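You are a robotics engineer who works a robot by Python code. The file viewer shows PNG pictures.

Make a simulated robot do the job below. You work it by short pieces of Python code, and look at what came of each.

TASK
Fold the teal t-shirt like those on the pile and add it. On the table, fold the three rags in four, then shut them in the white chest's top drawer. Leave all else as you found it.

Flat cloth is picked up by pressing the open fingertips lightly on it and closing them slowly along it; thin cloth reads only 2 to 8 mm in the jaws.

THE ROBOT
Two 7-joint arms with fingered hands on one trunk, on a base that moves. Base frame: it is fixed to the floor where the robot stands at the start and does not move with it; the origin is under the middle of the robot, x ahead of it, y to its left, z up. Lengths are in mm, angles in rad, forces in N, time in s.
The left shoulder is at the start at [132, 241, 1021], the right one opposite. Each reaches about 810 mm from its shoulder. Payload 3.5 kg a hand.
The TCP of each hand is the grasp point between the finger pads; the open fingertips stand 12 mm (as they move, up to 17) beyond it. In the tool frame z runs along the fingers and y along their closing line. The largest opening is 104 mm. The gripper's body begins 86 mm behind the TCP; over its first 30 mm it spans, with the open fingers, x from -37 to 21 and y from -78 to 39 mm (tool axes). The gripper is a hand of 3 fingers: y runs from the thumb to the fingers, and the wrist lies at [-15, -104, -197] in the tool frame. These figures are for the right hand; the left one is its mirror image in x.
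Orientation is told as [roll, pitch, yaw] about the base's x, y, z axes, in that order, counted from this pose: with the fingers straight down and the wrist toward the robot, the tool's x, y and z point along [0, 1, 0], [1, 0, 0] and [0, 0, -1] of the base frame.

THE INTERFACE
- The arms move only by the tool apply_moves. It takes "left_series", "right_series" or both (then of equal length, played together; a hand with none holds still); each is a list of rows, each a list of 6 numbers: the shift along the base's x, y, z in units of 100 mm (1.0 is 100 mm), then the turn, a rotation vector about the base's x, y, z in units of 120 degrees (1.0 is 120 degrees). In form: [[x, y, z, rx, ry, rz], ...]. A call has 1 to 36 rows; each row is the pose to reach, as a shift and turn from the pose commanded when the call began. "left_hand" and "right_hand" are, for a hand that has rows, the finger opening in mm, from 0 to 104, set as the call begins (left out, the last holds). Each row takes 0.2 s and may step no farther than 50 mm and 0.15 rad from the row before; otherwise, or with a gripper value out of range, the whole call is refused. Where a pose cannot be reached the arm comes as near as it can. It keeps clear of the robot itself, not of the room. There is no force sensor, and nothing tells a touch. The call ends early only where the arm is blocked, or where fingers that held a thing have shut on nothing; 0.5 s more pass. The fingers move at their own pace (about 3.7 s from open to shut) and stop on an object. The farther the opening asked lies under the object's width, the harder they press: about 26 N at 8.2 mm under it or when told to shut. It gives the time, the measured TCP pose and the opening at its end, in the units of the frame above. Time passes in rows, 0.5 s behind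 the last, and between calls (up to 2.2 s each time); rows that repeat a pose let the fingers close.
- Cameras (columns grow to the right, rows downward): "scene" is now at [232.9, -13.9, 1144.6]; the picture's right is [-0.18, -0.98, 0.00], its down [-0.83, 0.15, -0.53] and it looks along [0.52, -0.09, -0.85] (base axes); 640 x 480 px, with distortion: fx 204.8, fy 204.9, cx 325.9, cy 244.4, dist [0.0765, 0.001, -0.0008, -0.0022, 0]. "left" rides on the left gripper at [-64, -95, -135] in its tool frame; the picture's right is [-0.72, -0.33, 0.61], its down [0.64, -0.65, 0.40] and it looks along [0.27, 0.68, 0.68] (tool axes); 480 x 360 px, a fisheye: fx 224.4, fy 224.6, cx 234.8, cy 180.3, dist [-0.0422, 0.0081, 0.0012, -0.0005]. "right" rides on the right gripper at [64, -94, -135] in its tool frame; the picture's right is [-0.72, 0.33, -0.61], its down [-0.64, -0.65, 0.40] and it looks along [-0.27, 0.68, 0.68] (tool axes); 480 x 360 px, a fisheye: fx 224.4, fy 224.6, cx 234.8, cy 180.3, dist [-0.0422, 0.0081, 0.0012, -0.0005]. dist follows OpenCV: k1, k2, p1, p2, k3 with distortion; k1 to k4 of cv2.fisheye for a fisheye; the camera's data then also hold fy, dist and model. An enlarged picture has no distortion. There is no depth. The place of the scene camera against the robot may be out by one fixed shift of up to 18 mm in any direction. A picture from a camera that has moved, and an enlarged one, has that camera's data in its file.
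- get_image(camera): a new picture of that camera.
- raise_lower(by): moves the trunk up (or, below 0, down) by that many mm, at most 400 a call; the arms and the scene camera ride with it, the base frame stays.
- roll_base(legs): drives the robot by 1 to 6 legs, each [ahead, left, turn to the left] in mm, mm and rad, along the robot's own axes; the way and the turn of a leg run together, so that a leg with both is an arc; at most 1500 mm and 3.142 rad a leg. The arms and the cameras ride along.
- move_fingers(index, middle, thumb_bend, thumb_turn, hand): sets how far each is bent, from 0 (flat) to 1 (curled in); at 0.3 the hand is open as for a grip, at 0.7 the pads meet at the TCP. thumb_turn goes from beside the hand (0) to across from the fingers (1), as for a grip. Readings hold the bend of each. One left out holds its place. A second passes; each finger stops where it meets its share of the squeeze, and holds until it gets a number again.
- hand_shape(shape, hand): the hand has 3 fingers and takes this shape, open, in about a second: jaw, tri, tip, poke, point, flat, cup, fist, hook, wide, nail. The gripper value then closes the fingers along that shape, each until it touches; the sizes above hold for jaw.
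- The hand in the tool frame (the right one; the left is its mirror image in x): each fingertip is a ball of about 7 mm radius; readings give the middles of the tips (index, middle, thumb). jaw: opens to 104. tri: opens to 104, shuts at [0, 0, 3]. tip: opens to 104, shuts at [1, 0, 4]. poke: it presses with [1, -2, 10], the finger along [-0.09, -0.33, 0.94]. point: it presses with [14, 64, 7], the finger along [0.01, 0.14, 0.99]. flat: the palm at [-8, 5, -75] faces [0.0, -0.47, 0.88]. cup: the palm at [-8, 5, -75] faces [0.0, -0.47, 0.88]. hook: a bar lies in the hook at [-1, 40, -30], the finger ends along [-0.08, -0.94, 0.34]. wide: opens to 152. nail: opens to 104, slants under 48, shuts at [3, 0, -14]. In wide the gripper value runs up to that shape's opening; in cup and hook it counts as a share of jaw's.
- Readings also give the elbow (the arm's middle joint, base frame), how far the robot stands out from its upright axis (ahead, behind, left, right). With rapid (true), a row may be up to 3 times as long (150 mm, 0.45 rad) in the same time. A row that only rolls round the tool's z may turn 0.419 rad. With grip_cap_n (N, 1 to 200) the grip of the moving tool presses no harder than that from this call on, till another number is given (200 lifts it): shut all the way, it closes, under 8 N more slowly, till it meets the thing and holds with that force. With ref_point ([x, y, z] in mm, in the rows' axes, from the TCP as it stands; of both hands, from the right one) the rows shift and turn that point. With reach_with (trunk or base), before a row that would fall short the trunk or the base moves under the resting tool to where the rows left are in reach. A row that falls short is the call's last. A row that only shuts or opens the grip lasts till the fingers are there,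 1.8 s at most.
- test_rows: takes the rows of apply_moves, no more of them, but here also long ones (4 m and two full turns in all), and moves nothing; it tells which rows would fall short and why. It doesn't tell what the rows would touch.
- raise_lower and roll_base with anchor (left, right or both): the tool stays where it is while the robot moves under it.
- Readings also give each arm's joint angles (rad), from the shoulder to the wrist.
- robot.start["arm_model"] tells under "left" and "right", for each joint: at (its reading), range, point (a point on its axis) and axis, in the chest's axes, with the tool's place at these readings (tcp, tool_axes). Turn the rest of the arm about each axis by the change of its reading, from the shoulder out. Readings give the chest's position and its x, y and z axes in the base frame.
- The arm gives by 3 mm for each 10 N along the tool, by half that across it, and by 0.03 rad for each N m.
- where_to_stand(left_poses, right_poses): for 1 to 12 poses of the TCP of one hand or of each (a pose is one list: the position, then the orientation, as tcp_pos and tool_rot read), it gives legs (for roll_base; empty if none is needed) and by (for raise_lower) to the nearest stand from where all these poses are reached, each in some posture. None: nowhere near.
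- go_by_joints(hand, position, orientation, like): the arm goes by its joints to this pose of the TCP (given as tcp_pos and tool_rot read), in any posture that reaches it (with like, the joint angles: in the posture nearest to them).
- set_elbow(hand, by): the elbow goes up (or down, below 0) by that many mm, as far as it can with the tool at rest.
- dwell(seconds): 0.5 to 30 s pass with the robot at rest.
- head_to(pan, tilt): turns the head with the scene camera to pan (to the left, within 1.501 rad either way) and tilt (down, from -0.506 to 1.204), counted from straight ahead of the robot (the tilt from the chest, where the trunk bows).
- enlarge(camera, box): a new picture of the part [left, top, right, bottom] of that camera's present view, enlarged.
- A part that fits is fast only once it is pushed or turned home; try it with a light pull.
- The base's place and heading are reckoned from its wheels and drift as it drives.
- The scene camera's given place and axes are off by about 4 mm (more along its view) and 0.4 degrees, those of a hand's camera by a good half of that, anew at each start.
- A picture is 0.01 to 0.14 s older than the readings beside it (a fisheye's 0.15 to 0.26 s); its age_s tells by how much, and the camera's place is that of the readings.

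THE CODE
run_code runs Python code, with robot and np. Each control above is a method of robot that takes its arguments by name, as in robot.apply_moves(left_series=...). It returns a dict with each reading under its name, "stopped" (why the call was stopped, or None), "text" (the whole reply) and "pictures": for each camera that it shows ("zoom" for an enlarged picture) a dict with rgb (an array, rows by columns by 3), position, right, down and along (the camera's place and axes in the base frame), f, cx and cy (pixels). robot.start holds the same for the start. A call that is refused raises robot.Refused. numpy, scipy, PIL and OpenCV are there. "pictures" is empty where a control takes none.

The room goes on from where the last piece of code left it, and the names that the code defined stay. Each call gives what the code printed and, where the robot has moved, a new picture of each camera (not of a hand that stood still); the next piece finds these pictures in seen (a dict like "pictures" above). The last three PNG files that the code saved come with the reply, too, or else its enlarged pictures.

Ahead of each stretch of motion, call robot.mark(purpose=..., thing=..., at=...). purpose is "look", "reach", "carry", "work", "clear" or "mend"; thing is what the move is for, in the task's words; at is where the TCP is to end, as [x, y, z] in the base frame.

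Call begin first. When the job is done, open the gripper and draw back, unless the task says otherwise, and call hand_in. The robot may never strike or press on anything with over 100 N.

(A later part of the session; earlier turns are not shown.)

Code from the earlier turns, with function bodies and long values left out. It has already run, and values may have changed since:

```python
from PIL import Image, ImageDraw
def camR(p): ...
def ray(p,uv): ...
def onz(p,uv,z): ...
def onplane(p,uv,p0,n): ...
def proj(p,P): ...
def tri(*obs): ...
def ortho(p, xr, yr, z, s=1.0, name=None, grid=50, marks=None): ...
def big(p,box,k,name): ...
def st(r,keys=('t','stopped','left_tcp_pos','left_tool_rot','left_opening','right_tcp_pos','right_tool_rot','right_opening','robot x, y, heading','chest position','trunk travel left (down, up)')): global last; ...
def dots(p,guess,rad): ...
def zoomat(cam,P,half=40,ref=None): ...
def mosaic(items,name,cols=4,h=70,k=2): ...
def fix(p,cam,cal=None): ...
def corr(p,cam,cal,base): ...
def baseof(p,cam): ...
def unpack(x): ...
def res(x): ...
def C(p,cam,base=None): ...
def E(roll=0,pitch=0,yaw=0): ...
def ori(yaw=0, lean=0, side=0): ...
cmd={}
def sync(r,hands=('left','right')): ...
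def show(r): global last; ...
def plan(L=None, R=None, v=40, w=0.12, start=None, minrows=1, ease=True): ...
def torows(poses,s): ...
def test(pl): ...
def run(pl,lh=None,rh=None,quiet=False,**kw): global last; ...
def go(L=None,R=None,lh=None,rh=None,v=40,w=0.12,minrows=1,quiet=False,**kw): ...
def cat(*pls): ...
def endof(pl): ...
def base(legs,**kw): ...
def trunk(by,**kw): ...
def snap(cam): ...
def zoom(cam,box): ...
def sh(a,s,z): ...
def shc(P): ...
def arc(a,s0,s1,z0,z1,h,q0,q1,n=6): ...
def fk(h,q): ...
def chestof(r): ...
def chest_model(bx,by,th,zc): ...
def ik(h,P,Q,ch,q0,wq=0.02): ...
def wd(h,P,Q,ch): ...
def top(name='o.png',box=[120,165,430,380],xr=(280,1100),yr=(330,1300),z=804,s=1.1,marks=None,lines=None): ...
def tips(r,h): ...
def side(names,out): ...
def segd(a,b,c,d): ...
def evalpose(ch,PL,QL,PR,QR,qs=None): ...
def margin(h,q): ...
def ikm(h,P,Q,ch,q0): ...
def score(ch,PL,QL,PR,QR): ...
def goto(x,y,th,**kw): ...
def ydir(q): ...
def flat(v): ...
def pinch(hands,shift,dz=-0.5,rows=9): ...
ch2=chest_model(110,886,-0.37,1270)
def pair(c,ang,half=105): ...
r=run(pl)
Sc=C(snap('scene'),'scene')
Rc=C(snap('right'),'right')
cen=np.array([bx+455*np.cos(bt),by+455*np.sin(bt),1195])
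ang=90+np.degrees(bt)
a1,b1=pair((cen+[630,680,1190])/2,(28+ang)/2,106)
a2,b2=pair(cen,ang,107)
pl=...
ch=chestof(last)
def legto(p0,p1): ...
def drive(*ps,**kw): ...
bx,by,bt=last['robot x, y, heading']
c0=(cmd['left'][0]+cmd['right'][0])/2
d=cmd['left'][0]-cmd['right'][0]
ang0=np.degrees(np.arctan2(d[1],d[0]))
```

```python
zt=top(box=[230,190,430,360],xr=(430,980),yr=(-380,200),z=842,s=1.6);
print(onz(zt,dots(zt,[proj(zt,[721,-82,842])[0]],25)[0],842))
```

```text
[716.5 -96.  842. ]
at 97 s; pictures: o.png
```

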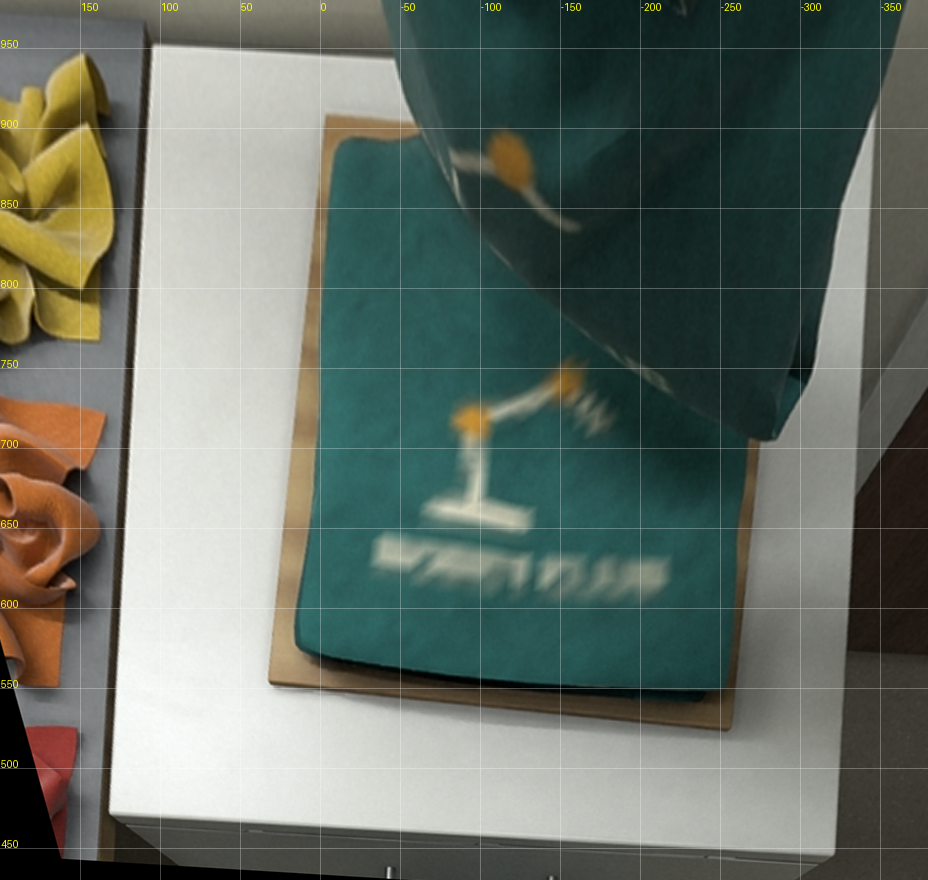

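```python
PA=np.array([np.cos(np.radians(-4.5)),np.sin(np.radians(-4.5)),0]); PN=np.array([557,-120,0.])
def pc(d,z): return PN+d*PA+[0,0,z]
ang=85.5
a1,b1=pair((pc(12,1195)+c0)/2,(ang0+ang)/2,106); a2,b2=pair(pc(12,1195),ang,107)
pl=plan(L=[(a1,ori((ang0+ang)/2-95,13)),(a2,ori(ang-96,8))],R=[(b1,ori((ang0+ang)/2-62,11)),(b2,ori(ang-66,8))],v=20,w=0.08)
ch=chestof(last); print([round(wd('left',p,q,ch)) for p,q in pl['left']],[round(wd('right',p,q,ch)) for p,q in pl['right']]); test(pl)
ch2=chest_model(165,-88,-0.055,1190); print(score(ch2,a2-[0,0,80],ori(ang-96,8),b2-[0,0,80],ori(ang-66,8)),wd('left',a2-[0,0,80],ori(ang-96,8),ch2),wd('right',b2-[0,0,80],ori(ang-66,8),ch2))
```

```text
[465, 444, 423, 403, 384, 366, 349, 333, 318, 304, 291, 279] [341, 330, 320, 311, 303, 296, 290, 285, 281, 278, 275, 272]
12 rows: every row is in reach
left fingertips at the last pose, as now bent (base frame): [[592.0, -21.0, 1195.0], [593.0, -5.0, 1195.0], [575.0, -13.0, 1194.0]]
right fingertips at the last pose, as now bent (base frame): [[576.0, -216.0, 1195.0], [580.0, -232.0, 1195.0], [562.0, -225.0, 1193.0]]
(np.float64(0.1), np.float64(0.06), 214) 262.57308683539 251.12477531291646
at 97 s; pictures: scene
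```

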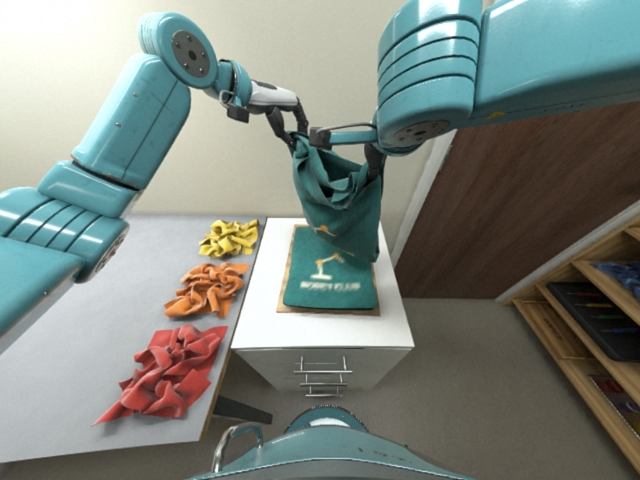

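```python
robot.mark(purpose="carry", thing="teal t-shirt, onto the pile", at=list(a2-[0,0,70]))
r=run(pl)
if not r['stopped']: trunk(-70)
Sc=C(snap('scene'),'scene');Rc=C(snap('right'),'right');Lc=C(snap('left'),'left')
```

```text
t 100.3 stopped None base [164.8, -88.2, -0.055] chest [191.4, -90.7, 1270.3] out [460.0, 240.0, 450.0, 520.0]
  left: [577.1, -14.5, 1195.4] rot [  0.   -8.5 -10.6] open 7.4 err [-0.3 -0.2  0.4] elbow [504.1, 268.0, 1247.0] q [1.51, 0.55, -0.98, 2.35, 0.99, -1.98, 1.33]
  right: [559.4, -226.9, 1195.1] rot [ 0.3 -8.1 19.5] open 7.7 err [-1.2  0.7  0.1] elbow [379.9, -558.0, 1354.0] q [2.06, 0.88, -1.56, 2.38, -1.88, 1.27, -1.94]
t 101.7 stopped None base [164.8, -88.2, -0.055] chest [209.2, -91.7, 1199.9] out [460.0, 240.0, 450.0, 520.0]
  left: [576.7, -14.2, 1125.9] rot [ -0.1  -8.1 -10.6] open 7.4 err [0. 0. 0.] elbow [523.0, 265.0, 1182.0] q [1.59, 0.54, -0.98, 2.4, 1.04, -2.01, 1.4]
  right: [560.0, -227.4, 1126.4] rot [-0.2 -8.  19.6] open 7.7 err [0. 0. 0.] elbow [425.0, -550.0, 1220.0] q [1.75, 0.83, -1.13, 2.43, -1.92, 1.56, -1.99]
at 102 s; pictures: scene, right, left
```

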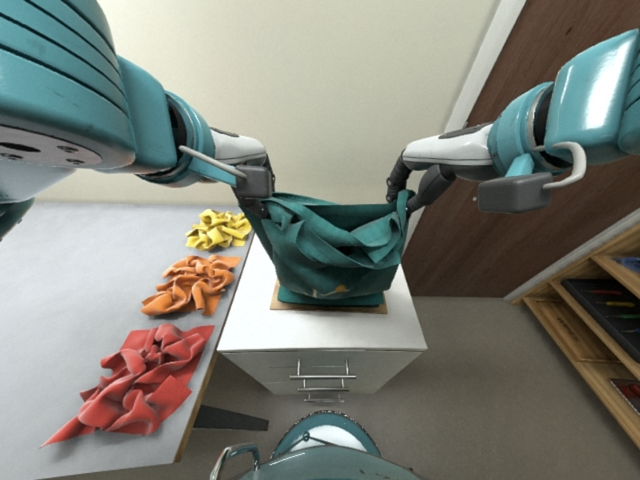

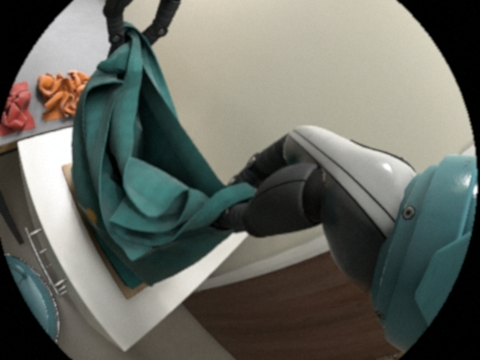

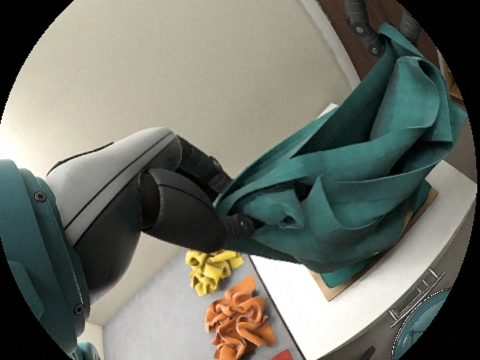

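```python
za=zoom('scene',[255,240,415,330]); zb=zoom('right',[70,200,200,320])
Image.fromarray(za['rgb']).save('a.png');Image.fromarray(zb['rgb']).save('b.png');side(['a.png','b.png'],'ab.png')
Sc=C(snap('scene'),'scene');Rc=C(snap('right'),'right')
print(tri((Sc,(389,288)),(Rc,(148,285))))
print(onz(Sc,[(281,286),(300,294),(335,299),(370,294),(389,288)],862))
```

```text
(array([ 562.1, -257.9,  895.6]), array([0.7, 0.7]))
[[ 603.4    4.3  862. ]
 [ 577.6  -44.7  862. ]
 [ 558.7 -130.6  862. ]
 [ 567.  -218.9  862. ]
 [ 580.9 -270.2  862. ]]
at 103 s; pictures: ab.png
```

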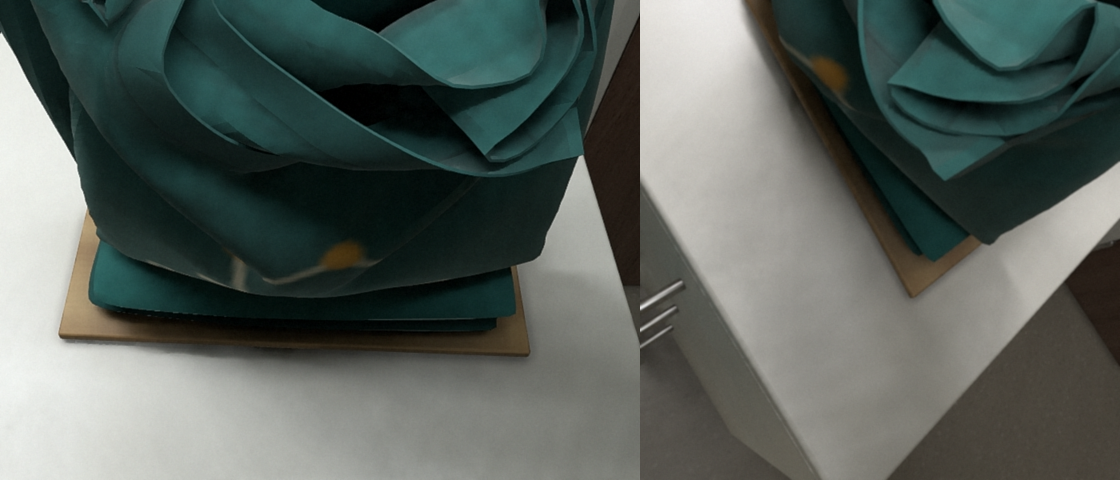

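```python
def pp(d,z,half=107,lean=0,yl=-96,yr=-66):
    a,b=pair(pc(d,z),85.5,half); return (a,ori(85.5+yl,lean)),(b,ori(85.5+yr,lean))
W=[pp(10,1075,lean=4),pp(70,1005,lean=0),pp(160,935,lean=0)]
pl=plan(L=[w[0] for w in W],R=[w[1] for w in W],v=20)
ch=chestof(last); print([round(wd('left',p,q,ch)) for p,q in pl['left']],[round(wd('right',p,q,ch)) for p,q in pl['right']]); test(pl)
```

```text
[261, 260, 261, 268, 282, 299, 317, 331, 345, 361, 377, 394, 412] [254, 253, 253, 261, 275, 293, 311, 326, 341, 356, 373, 390, 409]
13 rows: every row is in reach
left fingertips at the last pose, as now bent (base frame): [[739.0, -34.0, 932.0], [741.0, -17.0, 932.0], [723.0, -25.0, 933.0]]
right fingertips at the last pose, as now bent (base frame): [[724.0, -228.0, 931.0], [727.0, -244.0, 931.0], [710.0, -237.0, 932.0]]
at 103 s; pictures: scene
```

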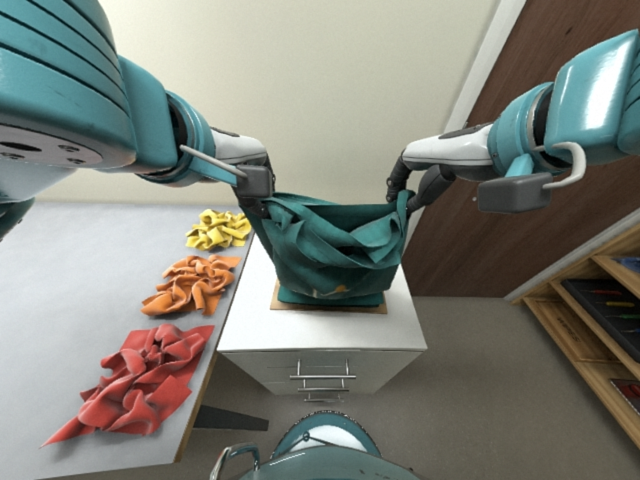

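```python
W=[pp(10,1075,lean=4),pp(70,1005,lean=0),pp(160,945,lean=0),pp(225,905,lean=-4)]
pl=plan(L=[w[0] for w in W],R=[w[1] for w in W],v=20)
robot.mark(purpose="carry", thing="teal t-shirt, onto the pile", at=list(pp(255,880)[0][0]))
run(pl)
zt=top(box=[230,170,430,340],xr=(480,1000),yr=(-380,150),z=855,s=1.6);
```

```text
t 106.8 stopped None base [164.8, -88.2, -0.055] chest [209.5, -91.7, 1200.4] out [680.0, 240.0, 400.0, 430.0]
  left: [789.3, -31.9, 904.8] rot [  0.1   4.1 -10.5] open 7.4 err [-0.4 -0.9 -0.2] elbow [527.0, 216.0, 1115.0] q [1.4, 0.38, -1.38, 1.34, 0.84, -1.19, 0.89]
  right: [772.9, -242.7, 904.2] rot [ 0.5  4.2 19.3] open 7.7 err [-0.   1.6 -0.8] elbow [477.0, -465.0, 1123.0] q [1.42, 0.48, -1.41, 1.35, -2.09, 1.03, -2.61]
at 107 s; pictures: scene, right, left, o.png
```

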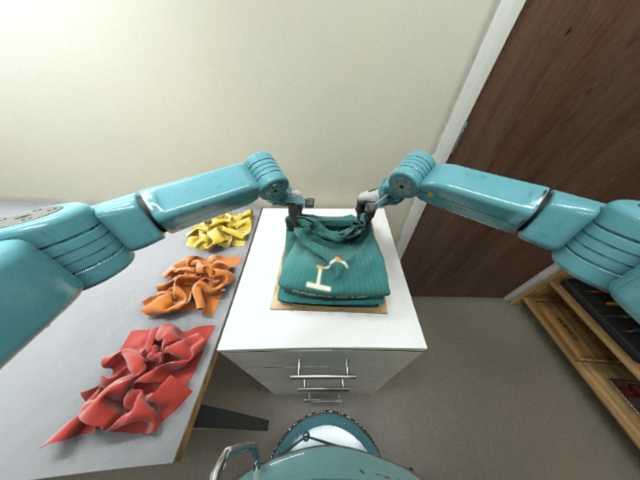

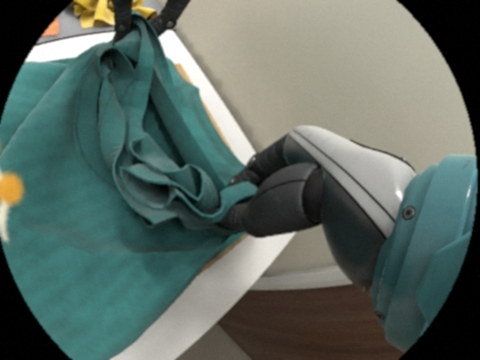

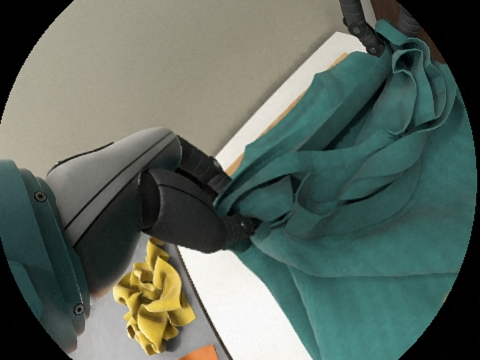

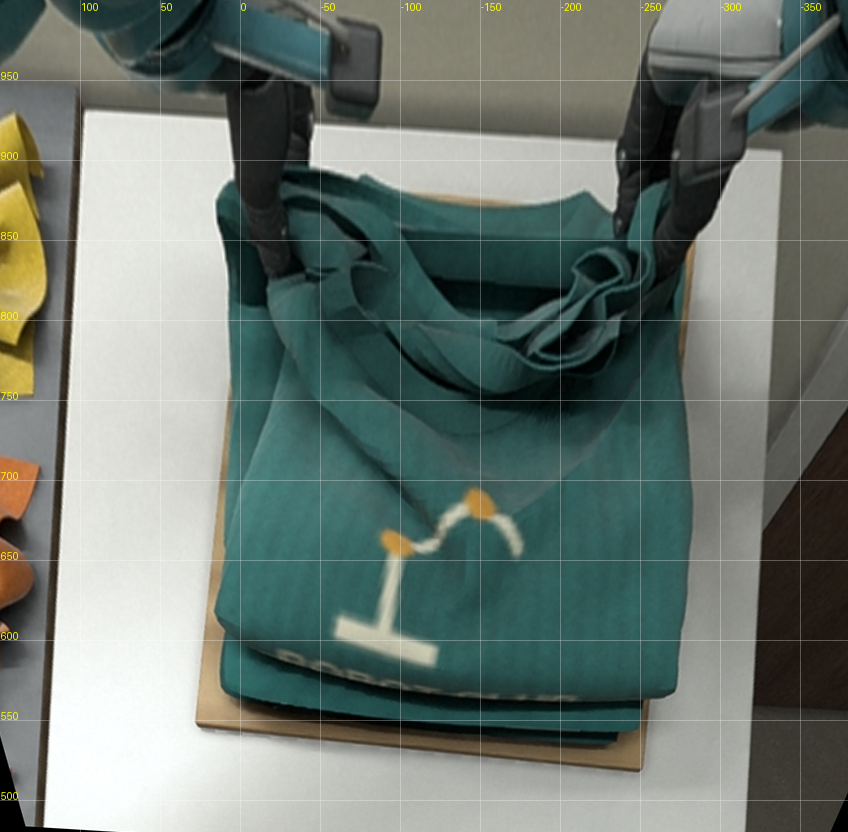

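```python
PN=PN+[0,4,0]
W=[pp(262,888,lean=-10,half=110),pp(278,876,lean=-14,half=112)]
pl=plan(L=[w[0] for w in W],R=[w[1] for w in W],v=12)
ch=chestof(last); print([round(wd('left',p,q,ch)) for p,q in pl['left']],[round(wd('right',p,q,ch)) for p,q in pl['right']]); test(pl)
```

```text
[505, 519, 533, 547, 563, 579] [503, 518, 532, 546, 562, 578]
6 rows: right hand would fall short: row 6 (row 6: joint 7 at its end (1 is at the shoulder); short by 8.0 mm and 0.035 rad; another posture of the arm reaches the last pose; with reach_with the robot looks for a place from which the rows are in reach)
left fingertips at the last pose, as now bent (base frame): [[855.0, -34.0, 869.0], [858.0, -17.0, 870.0], [841.0, -25.0, 875.0]]
right fingertips at the last pose, as now bent (base frame): [[840.0, -239.0, 868.0], [843.0, -255.0, 868.0], [827.0, -248.0, 872.0]]
at 109 s; pictures: scene
```

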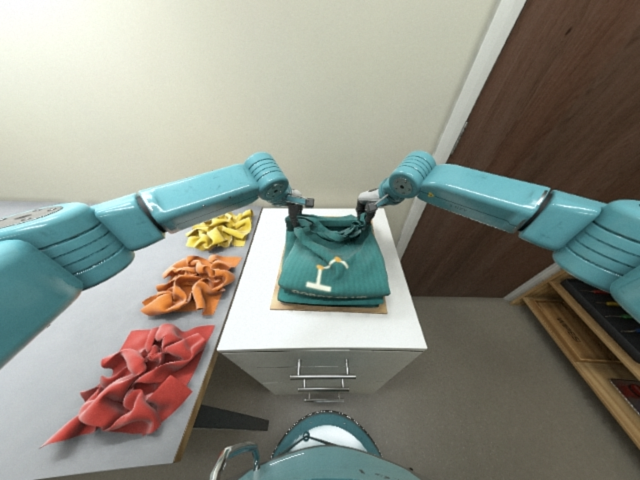

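```python
trunk(-110,anchor='both')
W=[pp(258,890,lean=-12,half=110,yr=-74),pp(272,878,lean=-18,half=112,yr=-78)]
pl=plan(L=[w[0] for w in W],R=[w[1] for w in W],v=12)
ch=chestof(last); print([round(wd('left',p,q,ch)) for p,q in pl['left']],[round(wd('right',p,q,ch)) for p,q in pl['right']]); test(pl)
run(pl)
zt=top(box=[220,170,430,380],xr=(480,1000),yr=(-380,150),z=860,s=1.6);
```

```text
t 114.0 stopped None base [164.8, -88.2, -0.055] chest [247.8, -94.1, 1090.2] out [680.0, 240.0, 420.0, 450.0]
  left: [789.5, -31.8, 905.5] rot [  0.1   3.9 -10.6] open 7.4 err [0. 0. 0.] elbow [568.0, 237.0, 1050.0] q [1.66, 0.46, -1.27, 1.6, 0.96, -1.46, 0.94]
  right: [773.4, -243.8, 904.9] rot [ 0.3  4.  19.2] open 7.7 err [0. 0. 0.] elbow [510.0, -494.0, 1057.0] q [1.68, 0.58, -1.3, 1.61, -2.0, 1.29, -2.52]
[465, 482, 500, 520, 541] [462, 479, 495, 515, 535]
5 rows: every row is in reach
left fingertips at the last pose, as now bent (base frame): [[849.0, -32.0, 870.0], [851.0, -16.0, 870.0], [835.0, -24.0, 876.0]]
right fingertips at the last pose, as now bent (base frame): [[835.0, -242.0, 868.0], [835.0, -258.0, 869.0], [820.0, -248.0, 874.0]]
t 115.6 stopped None base [164.8, -88.2, -0.055] chest [247.7, -94.0, 1090.2] out [740.0, 240.0, 350.0, 370.0]
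  left: [836.7, -27.1, 877.6] rot [ -0.3  18.2 -10.4] open 7.0 err [-0.2 -1.4 -0.4] elbow [583.0, 165.0, 1059.0] q [1.7, 0.22, -1.26, 0.95, 1.13, -1.46, 0.57]
  right: [818.8, -247.1, 878.2] rot [ 0.1 17.9  8.1] open 7.7 err [-0.6  1.9  0.2] elbow [545.0, -412.0, 1067.0] q [1.73, 0.29, -1.35, 1.02, -1.91, 1.41, -2.63]
at 116 s; pictures: scene, right, left, o.png
```

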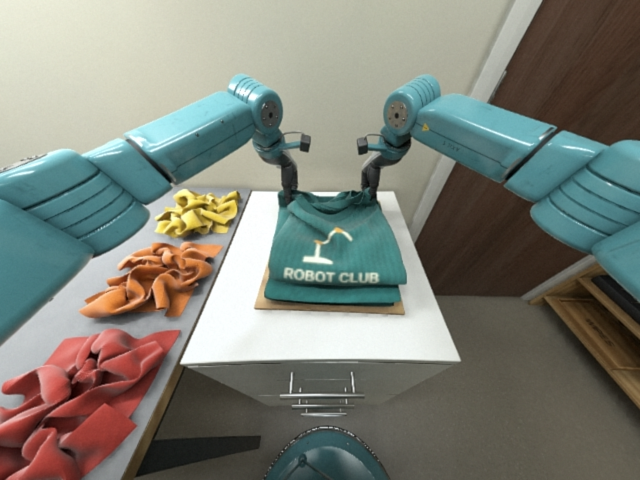

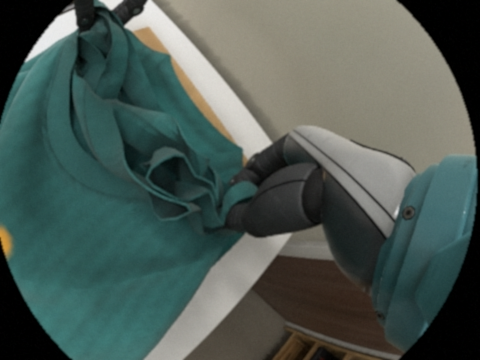

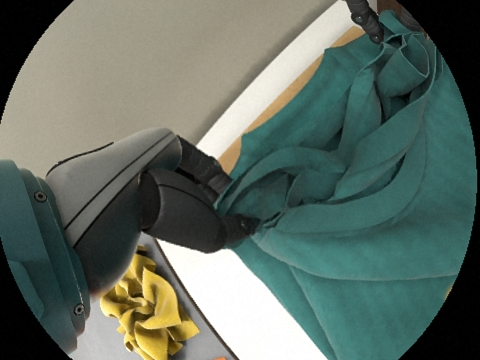

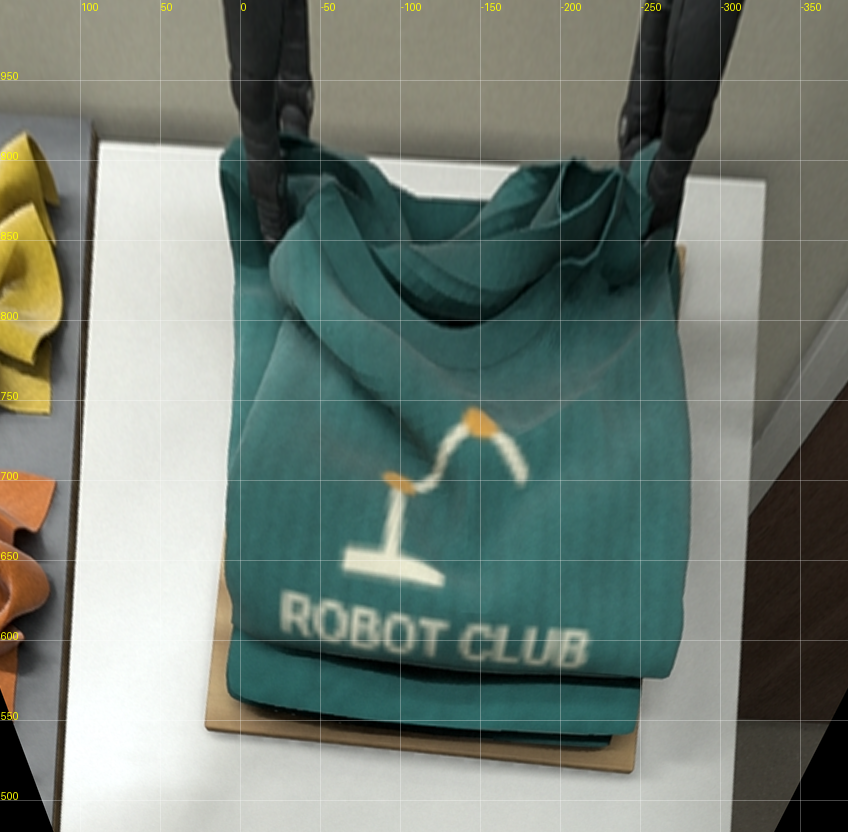

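```python
robot.mark(purpose="clear", thing="teal t-shirt", at=list(pp(320,940)[0][0]))
W=[pp(292,882,lean=-10,half=114,yr=-80)]
go(L=[w[0] for w in W],R=[w[1] for w in W],lh=44,rh=44,minrows=7)
W=[pp(316,890,lean=-4,half=118,yr=-82),pp(326,945,lean=0,half=122,yr=-84)]
pl=plan(L=[w[0] for w in W],R=[w[1] for w in W],v=14); test(pl); run(pl)
zt=top(box=[220,170,430,380],xr=(480,1000),yr=(-380,150),z=865,s=1.6);
```

```text
t 118.3 stopped None base [164.8, -88.2, -0.055] chest [248.0, -94.1, 1090.1] out [760.0, 240.0, 370.0, 390.0]
  left: [857.6, -24.4, 881.7] rot [  0.1  10.5 -10.4] open 45.1 err [ 0.6  0.9 -0.3] elbow [581.0, 179.0, 1055.0] q [1.68, 0.26, -1.26, 1.04, 1.05, -1.36, 0.62]
  right: [839.4, -253.3, 881.1] rot [-0.2  9.9  5.6] open 44.2 err [ 0.2 -0.7 -0.9] elbow [540.0, -428.0, 1064.0] q [1.72, 0.34, -1.36, 1.11, -2.0, 1.3, -2.53]
6 rows: every row is in reach
left fingertips at the last pose, as now bent (base frame): [[919.0, -30.0, 940.0], [923.0, -13.0, 940.0], [862.0, -13.0, 942.0]]
right fingertips at the last pose, as now bent (base frame): [[901.0, -257.0, 940.0], [902.0, -274.0, 940.0], [842.0, -264.0, 941.0]]
t 120.0 stopped None base [164.8, -88.2, -0.055] chest [247.6, -94.1, 1090.8] out [790.0, 240.0, 380.0, 390.0]
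  left: [891.3, -18.6, 944.6] rot [  0.2   0.3 -10.5] open 45.1 err [-0.3  1.4 -0.4] elbow [582.0, 188.0, 1081.0] q [1.76, 0.3, -1.25, 1.06, 1.01, -1.28, 0.62]
  right: [872.7, -263.8, 944.0] rot [-0.1 -0.2  1.6] open 44.2 err [ 0.3 -0.6 -1. ] elbow [539.0, -433.0, 1089.0] q [1.8, 0.36, -1.34, 1.12, -2.08, 1.26, -2.46]
at 120 s; pictures: scene, right, left, o.png
```

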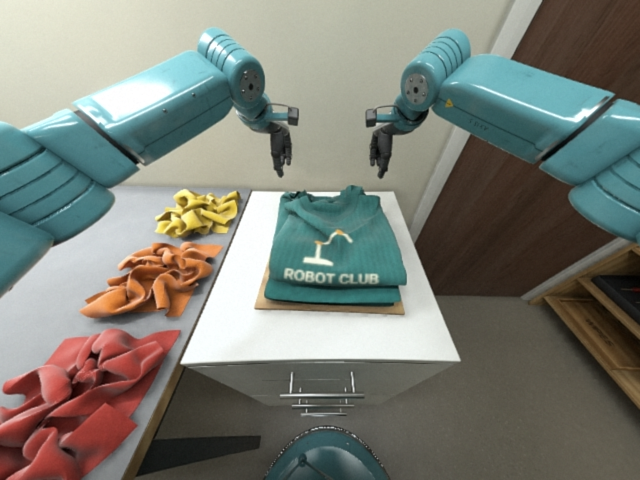

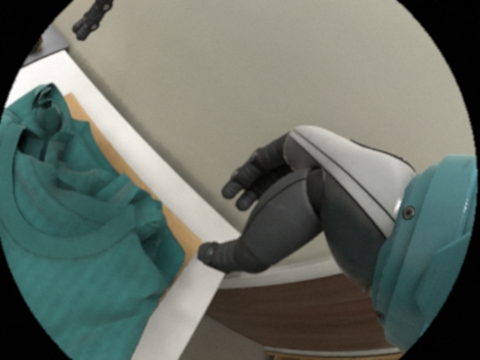

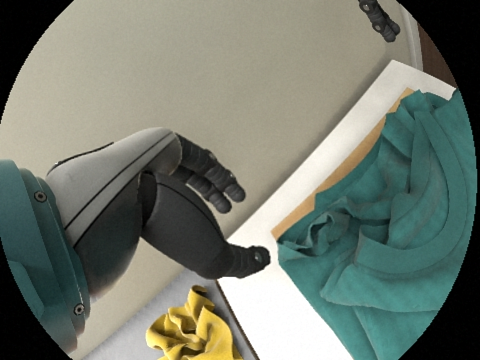

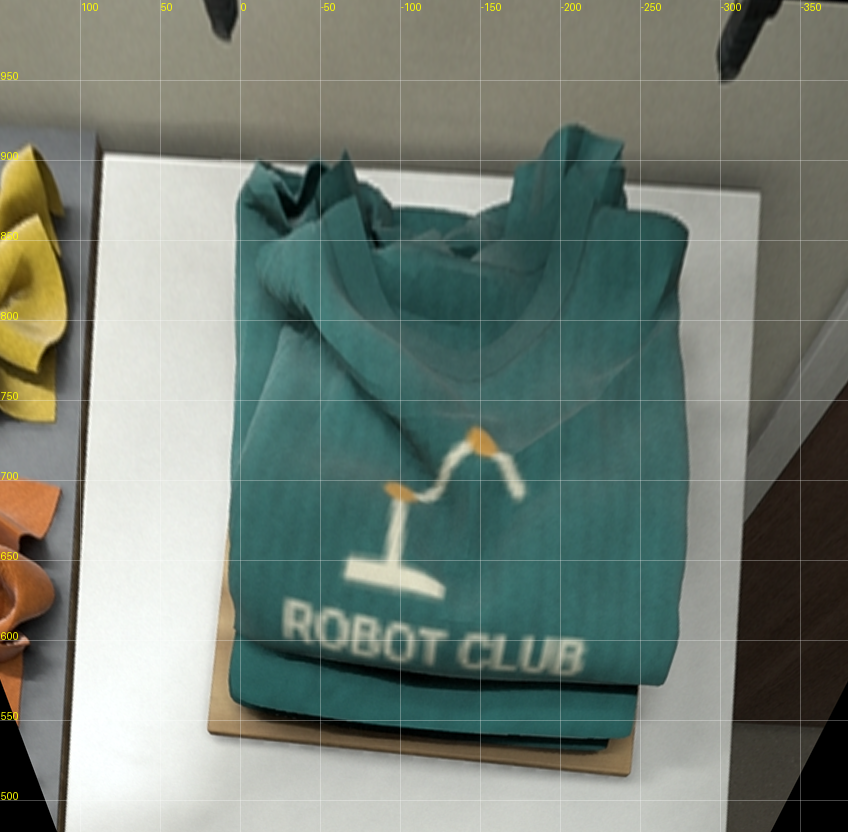

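```python
za=zoom('left',[270,80,480,360]); zb=zoom('right',[0,70,210,360]); zc=zoom('scene',[255,170,420,320])
Lc=C(snap('left'),'left');Rc=C(snap('right'),'right');Sc=C(snap('scene'),'scene')
ortho(Lc,(650,950),(-320,50),868,2,'a.png');ortho(Rc,(650,950),(-320,50),868,2,'b.png');side(['a.png','b.png'],'o.png')
Image.fromarray(zc['rgb']).resize((1280,960),Image.BICUBIC).save('zc.png')
big(Lc,(260,70,480,360),3,'a.png');big(Rc,(0,70,220,360),3,'b.png');side(['a.png','b.png'],'ab.png')
```

```text
at 120 s; pictures: o.png, zc.png, ab.png
```

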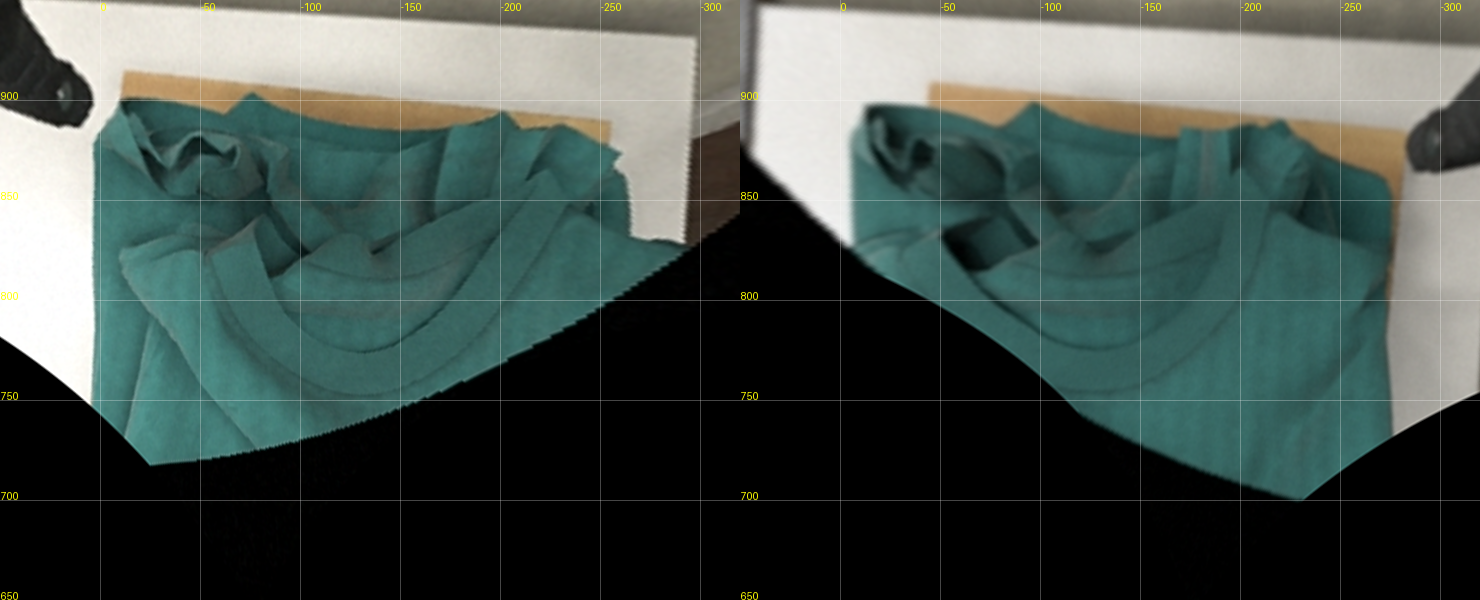

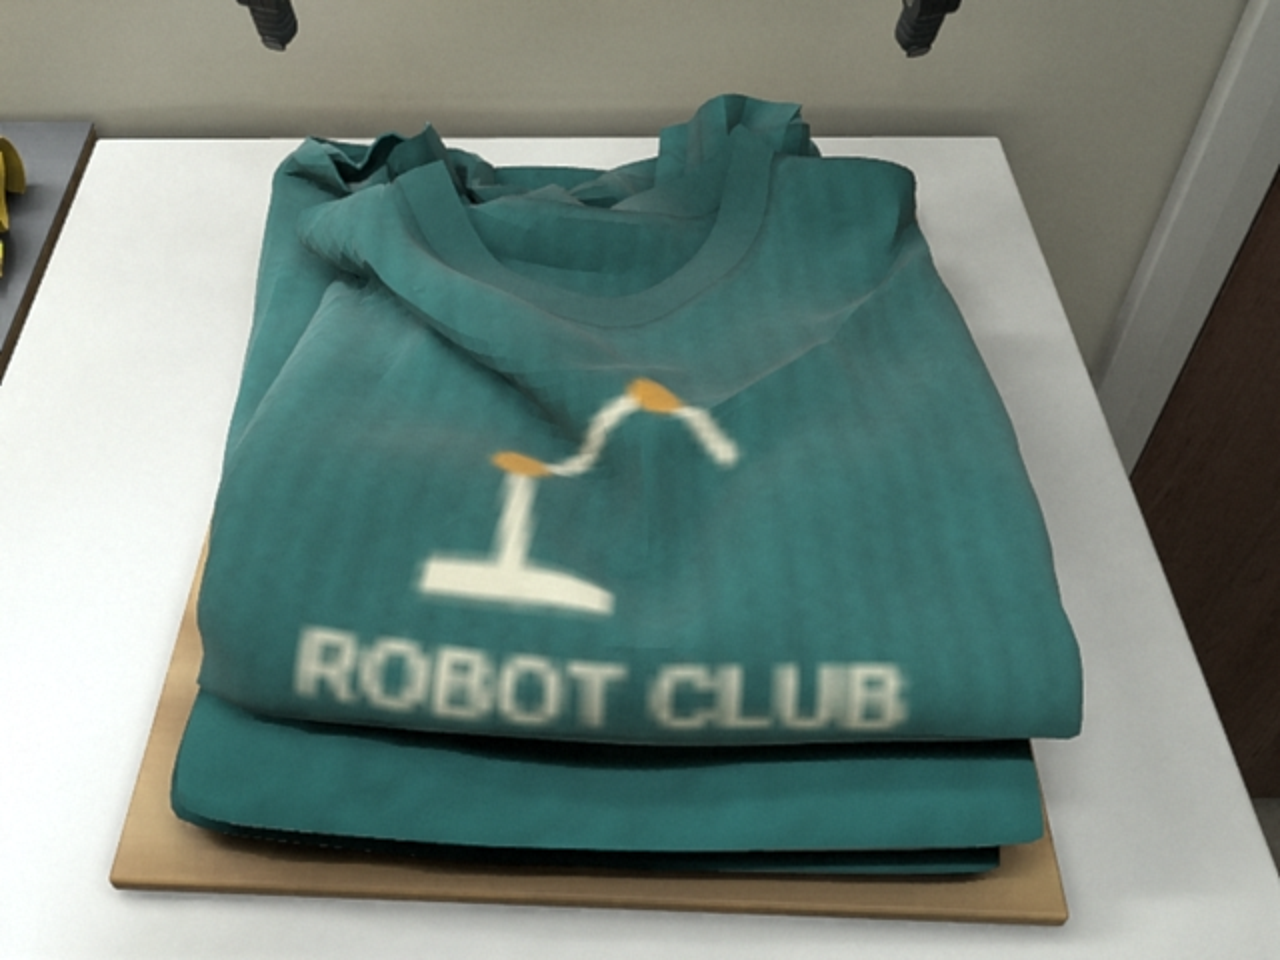

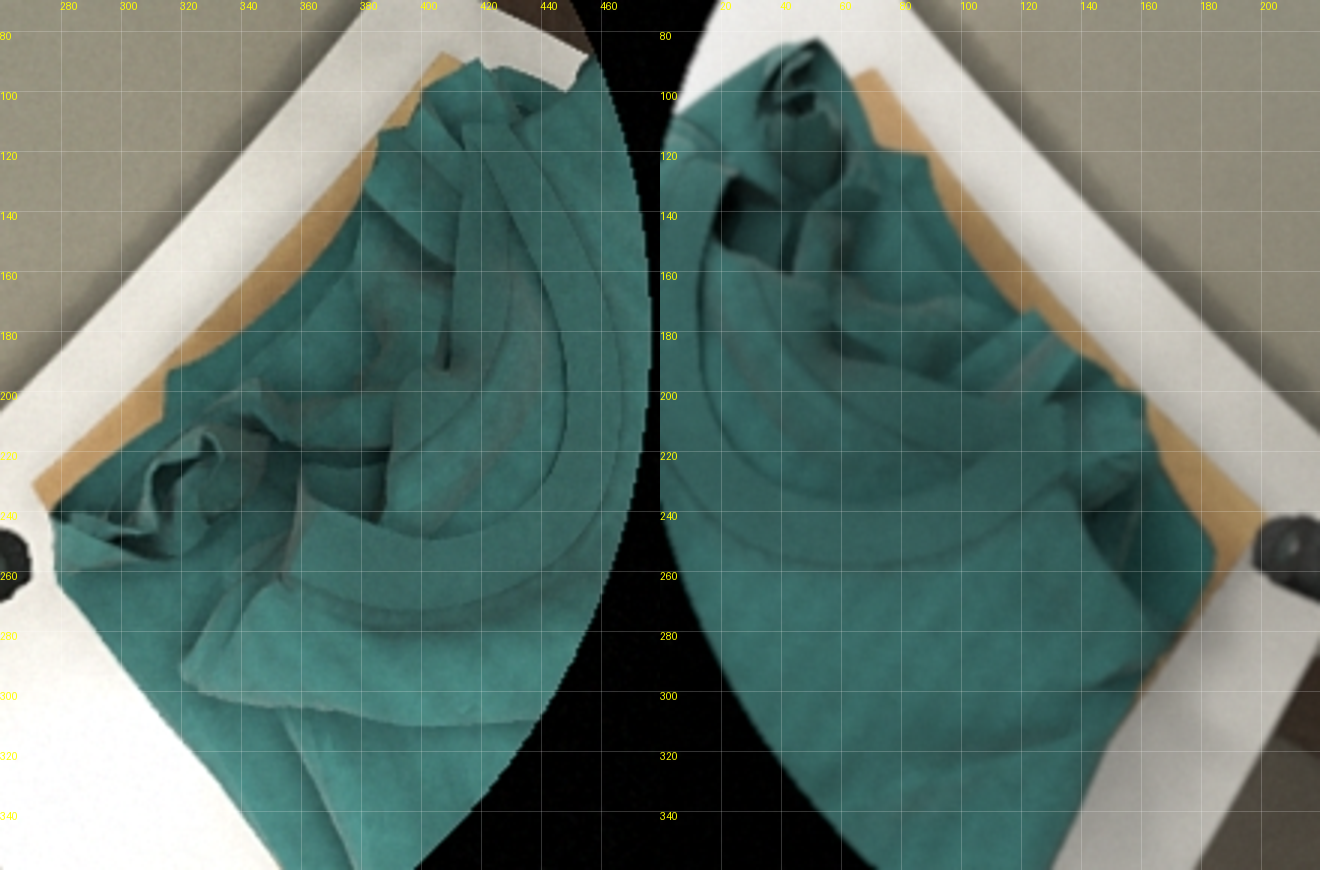

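```python
def zc_(u,v): return ((u+.5)/2-.5,(v+.5)/2-.5)
def bl(x,y): return (260+(x+.5)/3-.5,70+(y+.5)/3-.5)
def br(x,y): return ((x-660+.5)/3-.5,70+(y+.5)/3-.5)
for n,a,b,c in [('collar L',(440,160),(303,496),(738,175)),('collar R',(741,124),(470,125),(1062,408)),('collar low',(612,299),(566,395),(700,345)),('sh L',(297,222),(182,672),(672,118)),('sh R',(914,175),(588,52),(1165,650)),('hem L',(308,138),(50,513),(817,40)),('hem bump',(800,104),(478,58),(1143,400))]:
    print(n,tri((zc,zc_(*a)),(Lc,bl(*b)),(Rc,br(*c))), tri((zc,zc_(*a)),(Lc,bl(*b)))[0], tri((zc,zc_(*a)),(Rc,br(*c)))[0])
```

```text
collar L (array([827.7, -73.7, 899.5]), array([0.4, 1.4, 1.7])) [829.2 -73.5 898.9] [826.1 -74.3 900.5]
collar R (array([ 852.6, -201.5,  896.3]), array([1.8, 1.4, 0.8])) [ 851.8 -201.2  896.7] [ 854.9 -201.2  893.2]
collar low (array([ 777.7, -131. ,  892.8]), array([21.5, 13.3, 22.6])) [ 781.  -146.9  867.6] [ 776.7 -123.1  884. ]
sh L (array([822.8, -12.8, 875.4]), array([0.3, 0.8, 0.6])) [822.  -12.9 876.4] [823.4 -12.9 875.2]
sh R (array([ 819.8, -267.7,  890. ]), array([0.4, 5. , 4.8])) [ 824.7 -270.3  887.4] [ 814.2 -265.6  893.7]
hem L (array([901. ,  -9.8, 863.4]), array([0.6, 1.5, 1.3])) [903.4  -9.4 861.7] [899.1 -10.8 864.3]
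hem bump (array([ 861.4, -223.2,  904.1]), array([5.9, 4. , 8.6])) [ 859.  -227.   901.1] [ 874.7 -224.7  890.6]
at 120 s; pictures: none, as the robot has not moved
```

```python
q=ori(-4.5,0)
PL=np.array([810,-40,873.]); PR=np.array([808,-245,877.])
pl=plan(L=[(PL+[6,0,45],q),(PL,q)],R=[(PR+[6,0,45],q),(PR,q)],v=[25,12]); test(pl)
robot.mark(purpose="mend", thing="teal t-shirt, straighten the shoulders", at=list(PL))
run(pl,lh=36,rh=36)
za=zoom('left',[190,140,340,290]); zb=zoom('right',[140,140,290,290])
Image.fromarray(za['rgb']).save('a.png');Image.fromarray(zb['rgb']).save('b.png');side(['a.png','b.png'],'ab.png')
```

```text
8 rows: every row is in reach
left fingertips at the last pose, as now bent (base frame): [[839.0, -47.0, 868.0], [841.0, -30.0, 868.0], [780.0, -36.0, 870.0]]
right fingertips at the last pose, as now bent (base frame): [[837.0, -241.0, 872.0], [836.0, -258.0, 872.0], [778.0, -243.0, 873.0]]
t 122.0 stopped None base [164.8, -88.2, -0.055] chest [248.0, -94.1, 1089.9] out [720.0, 240.0, 410.0, 420.0]
  left: [810.0, -38.2, 872.8] rot [ 0.1  0.2 -4.3] open 35.2 err [ 0.   1.8 -0.2] elbow [570.0, 225.0, 1035.0] q [1.61, 0.42, -1.34, 1.55, 0.82, -1.41, 1.08]
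  right: [808.3, -245.3, 876.1] rot [-0.1 -0.2 -4.2] open 33.6 err [ 0.3 -0.3 -0.9] elbow [524.0, -467.0, 1053.0] q [1.68, 0.48, -1.42, 1.54, -2.26, 1.34, -2.05]
at 122 s; pictures: scene, right, left, ab.png
```

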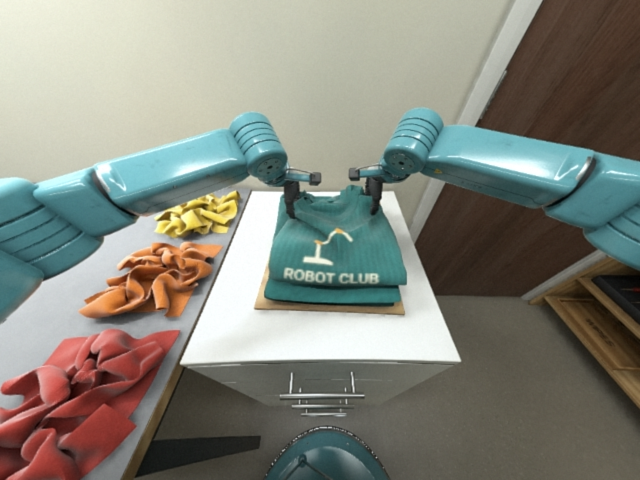

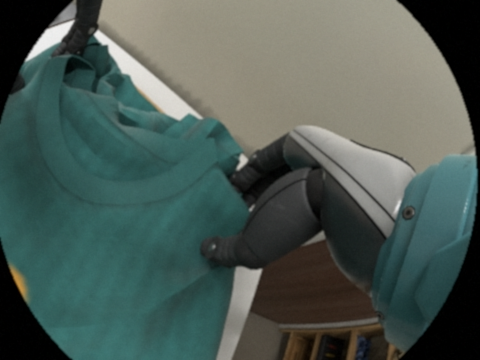

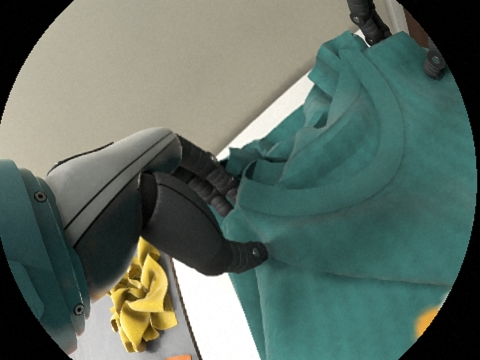

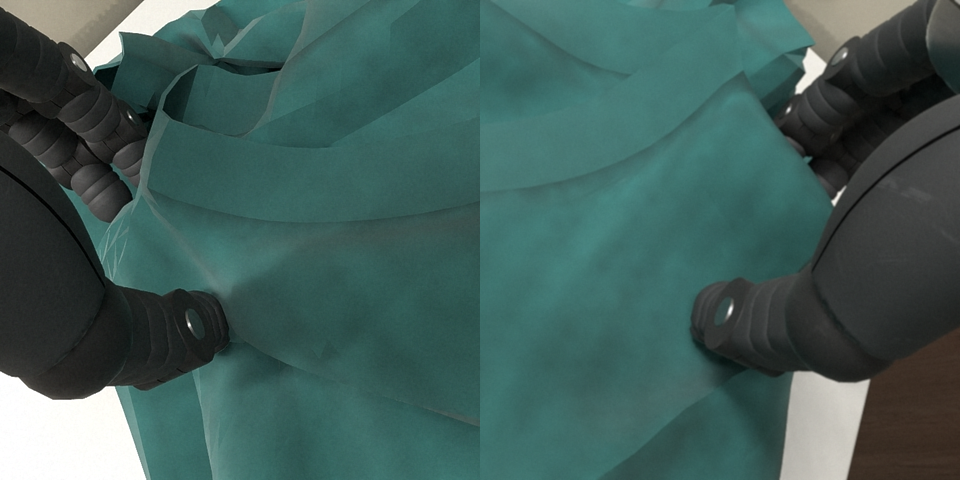

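```python
pinch(['left','right'],6,dz=0,rows=7)
robot.mark(purpose="mend", thing="teal t-shirt, straighten the shoulders", at=[862,-34,893])
go(L=[([835,-37,890],None),([862,-34,892],ori(-4.5,-10))],R=[([830,-247,896],None),([850,-252,898],ori(-4.5,-10))],v=12)
zt=top(box=[220,170,430,380],xr=(480,1000),yr=(-380,150),z=870,s=1.6);
```

```text
t 125.9 stopped None base [164.8, -88.2, -0.055] chest [247.7, -94.1, 1089.9] out [700.0, 240.0, 400.0, 420.0]
  left: [815.3, -39.2, 873.0] rot [ 0.1  0.4 -4.3] open 0.0 err [-0.7  1.3  0. ] elbow [571.0, 222.0, 1035.0] q [1.62, 0.41, -1.33, 1.52, 0.82, -1.4, 1.06]
  right: [814.1, -245.9, 875.9] rot [-0.1 -0.2 -4.2] open 0.0 err [ 0.1 -0.4 -1.1] elbow [525.0, -464.0, 1054.0] q [1.69, 0.47, -1.42, 1.5, -2.25, 1.32, -2.06]
left [[-6.6, 1.5, 4.4], [9.4, 4.4, 4.0], [-0.8, -13.6, 3.7]]
right [[6.0, 2.1, 4.0], [-7.2, 2.1, 4.9], [0.7, -12.1, 3.9]]
t 127.5 stopped None base [164.8, -88.2, -0.055] chest [247.9, -94.2, 1089.8] out [750.0, 240.0, 350.0, 370.0]
  left: [862.0, -32.8, 891.5] rot [-0.1 10.3 -4.3] open 0.0 err [ 0.   1.2 -0.5] elbow [584.0, 165.0, 1061.9] q [1.71, 0.22, -1.27, 0.99, 1.02, -1.39, 0.72]
  right: [849.6, -252.3, 897.1] rot [-0.1 10.  -4.1] open 0.0 err [-0.4 -0.3 -0.9] elbow [546.0, -412.0, 1076.0] q [1.76, 0.29, -1.38, 1.03, -2.03, 1.36, -2.39]
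at 128 s; pictures: scene, right, left, o.png
```

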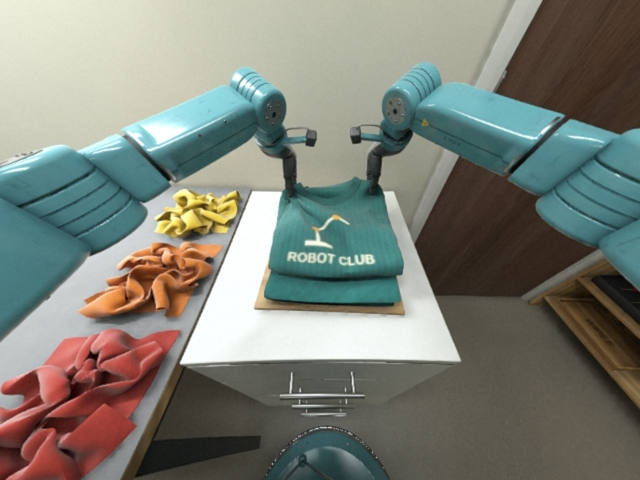

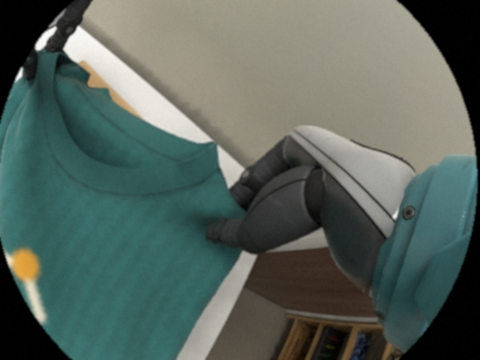

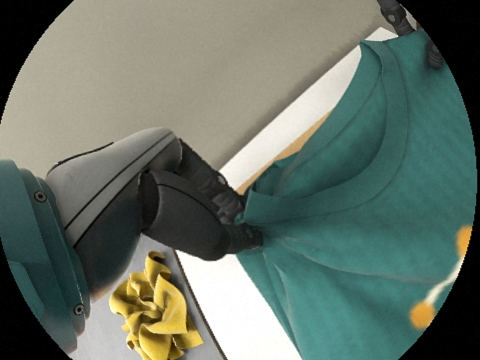

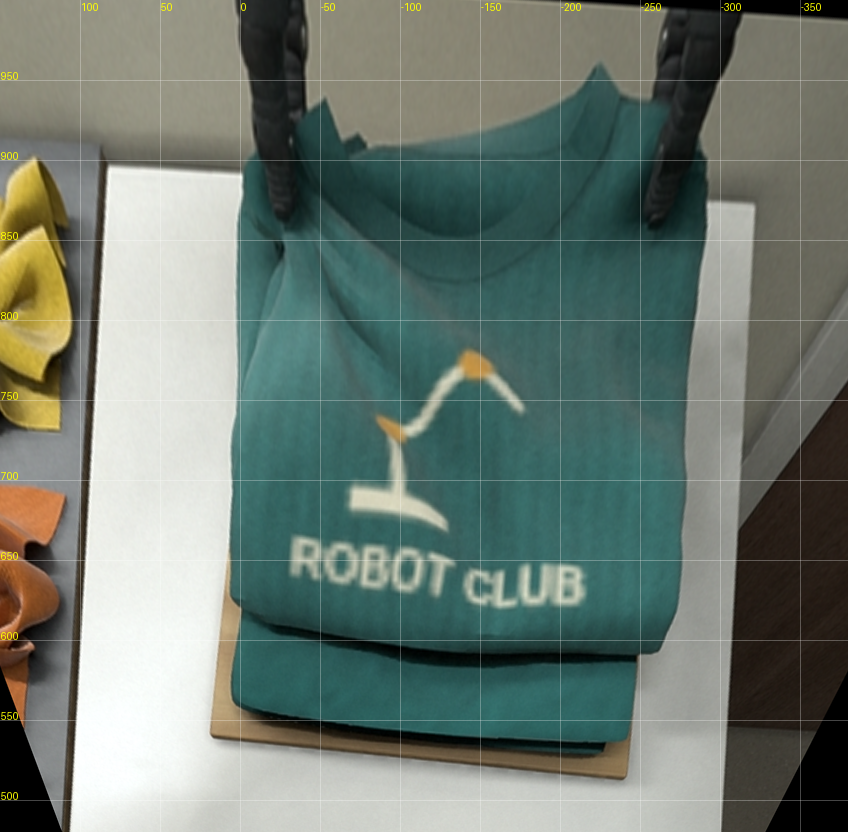

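```python
pl=plan(L=[([918,-37,886],ori(-4.5,4))],R=[([903,-255,891],ori(-4.5,4))],v=12,w=0.06)
ch=chestof(last); print([round(wd('left',p,q,ch)) for p,q in pl['left']]); test(pl)
robot.mark(purpose="mend", thing="teal t-shirt, straighten the shoulders", at=[918,-37,886])
run(pl)
zt=top(box=[220,170,430,380],xr=(480,1000),yr=(-380,150),z=870,s=1.6);
```

```text
[538, 539, 540, 542, 544]
5 rows: every row is in reach
left fingertips at the last pose, as now bent (base frame): [[920.0, -43.0, 882.0], [923.0, -26.0, 882.0], [904.0, -35.0, 881.0]]
right fingertips at the last pose, as now bent (base frame): [[907.0, -249.0, 886.0], [906.0, -262.0, 885.0], [891.0, -253.0, 885.0]]
t 130.9 stopped None base [164.8, -88.2, -0.055] chest [248.2, -94.3, 1089.2] out [790.0, 240.0, 350.0, 370.0]
  left: [917.9, -36.3, 885.2] rot [-0.1 -3.6 -4.4] open 0.0 err [-0.1  0.7 -0.8] elbow [583.0, 161.0, 1054.0] q [1.69, 0.21, -1.33, 0.94, 0.87, -1.13, 0.78]
  right: [902.8, -255.7, 890.2] rot [ 0.  -4.1 -4.2] open 0.0 err [-0.2 -0.7 -0.8] elbow [546.0, -409.0, 1065.0] q [1.73, 0.28, -1.42, 1.0, -2.22, 1.12, -2.31]
at 131 s; pictures: scene, right, left, o.png
```

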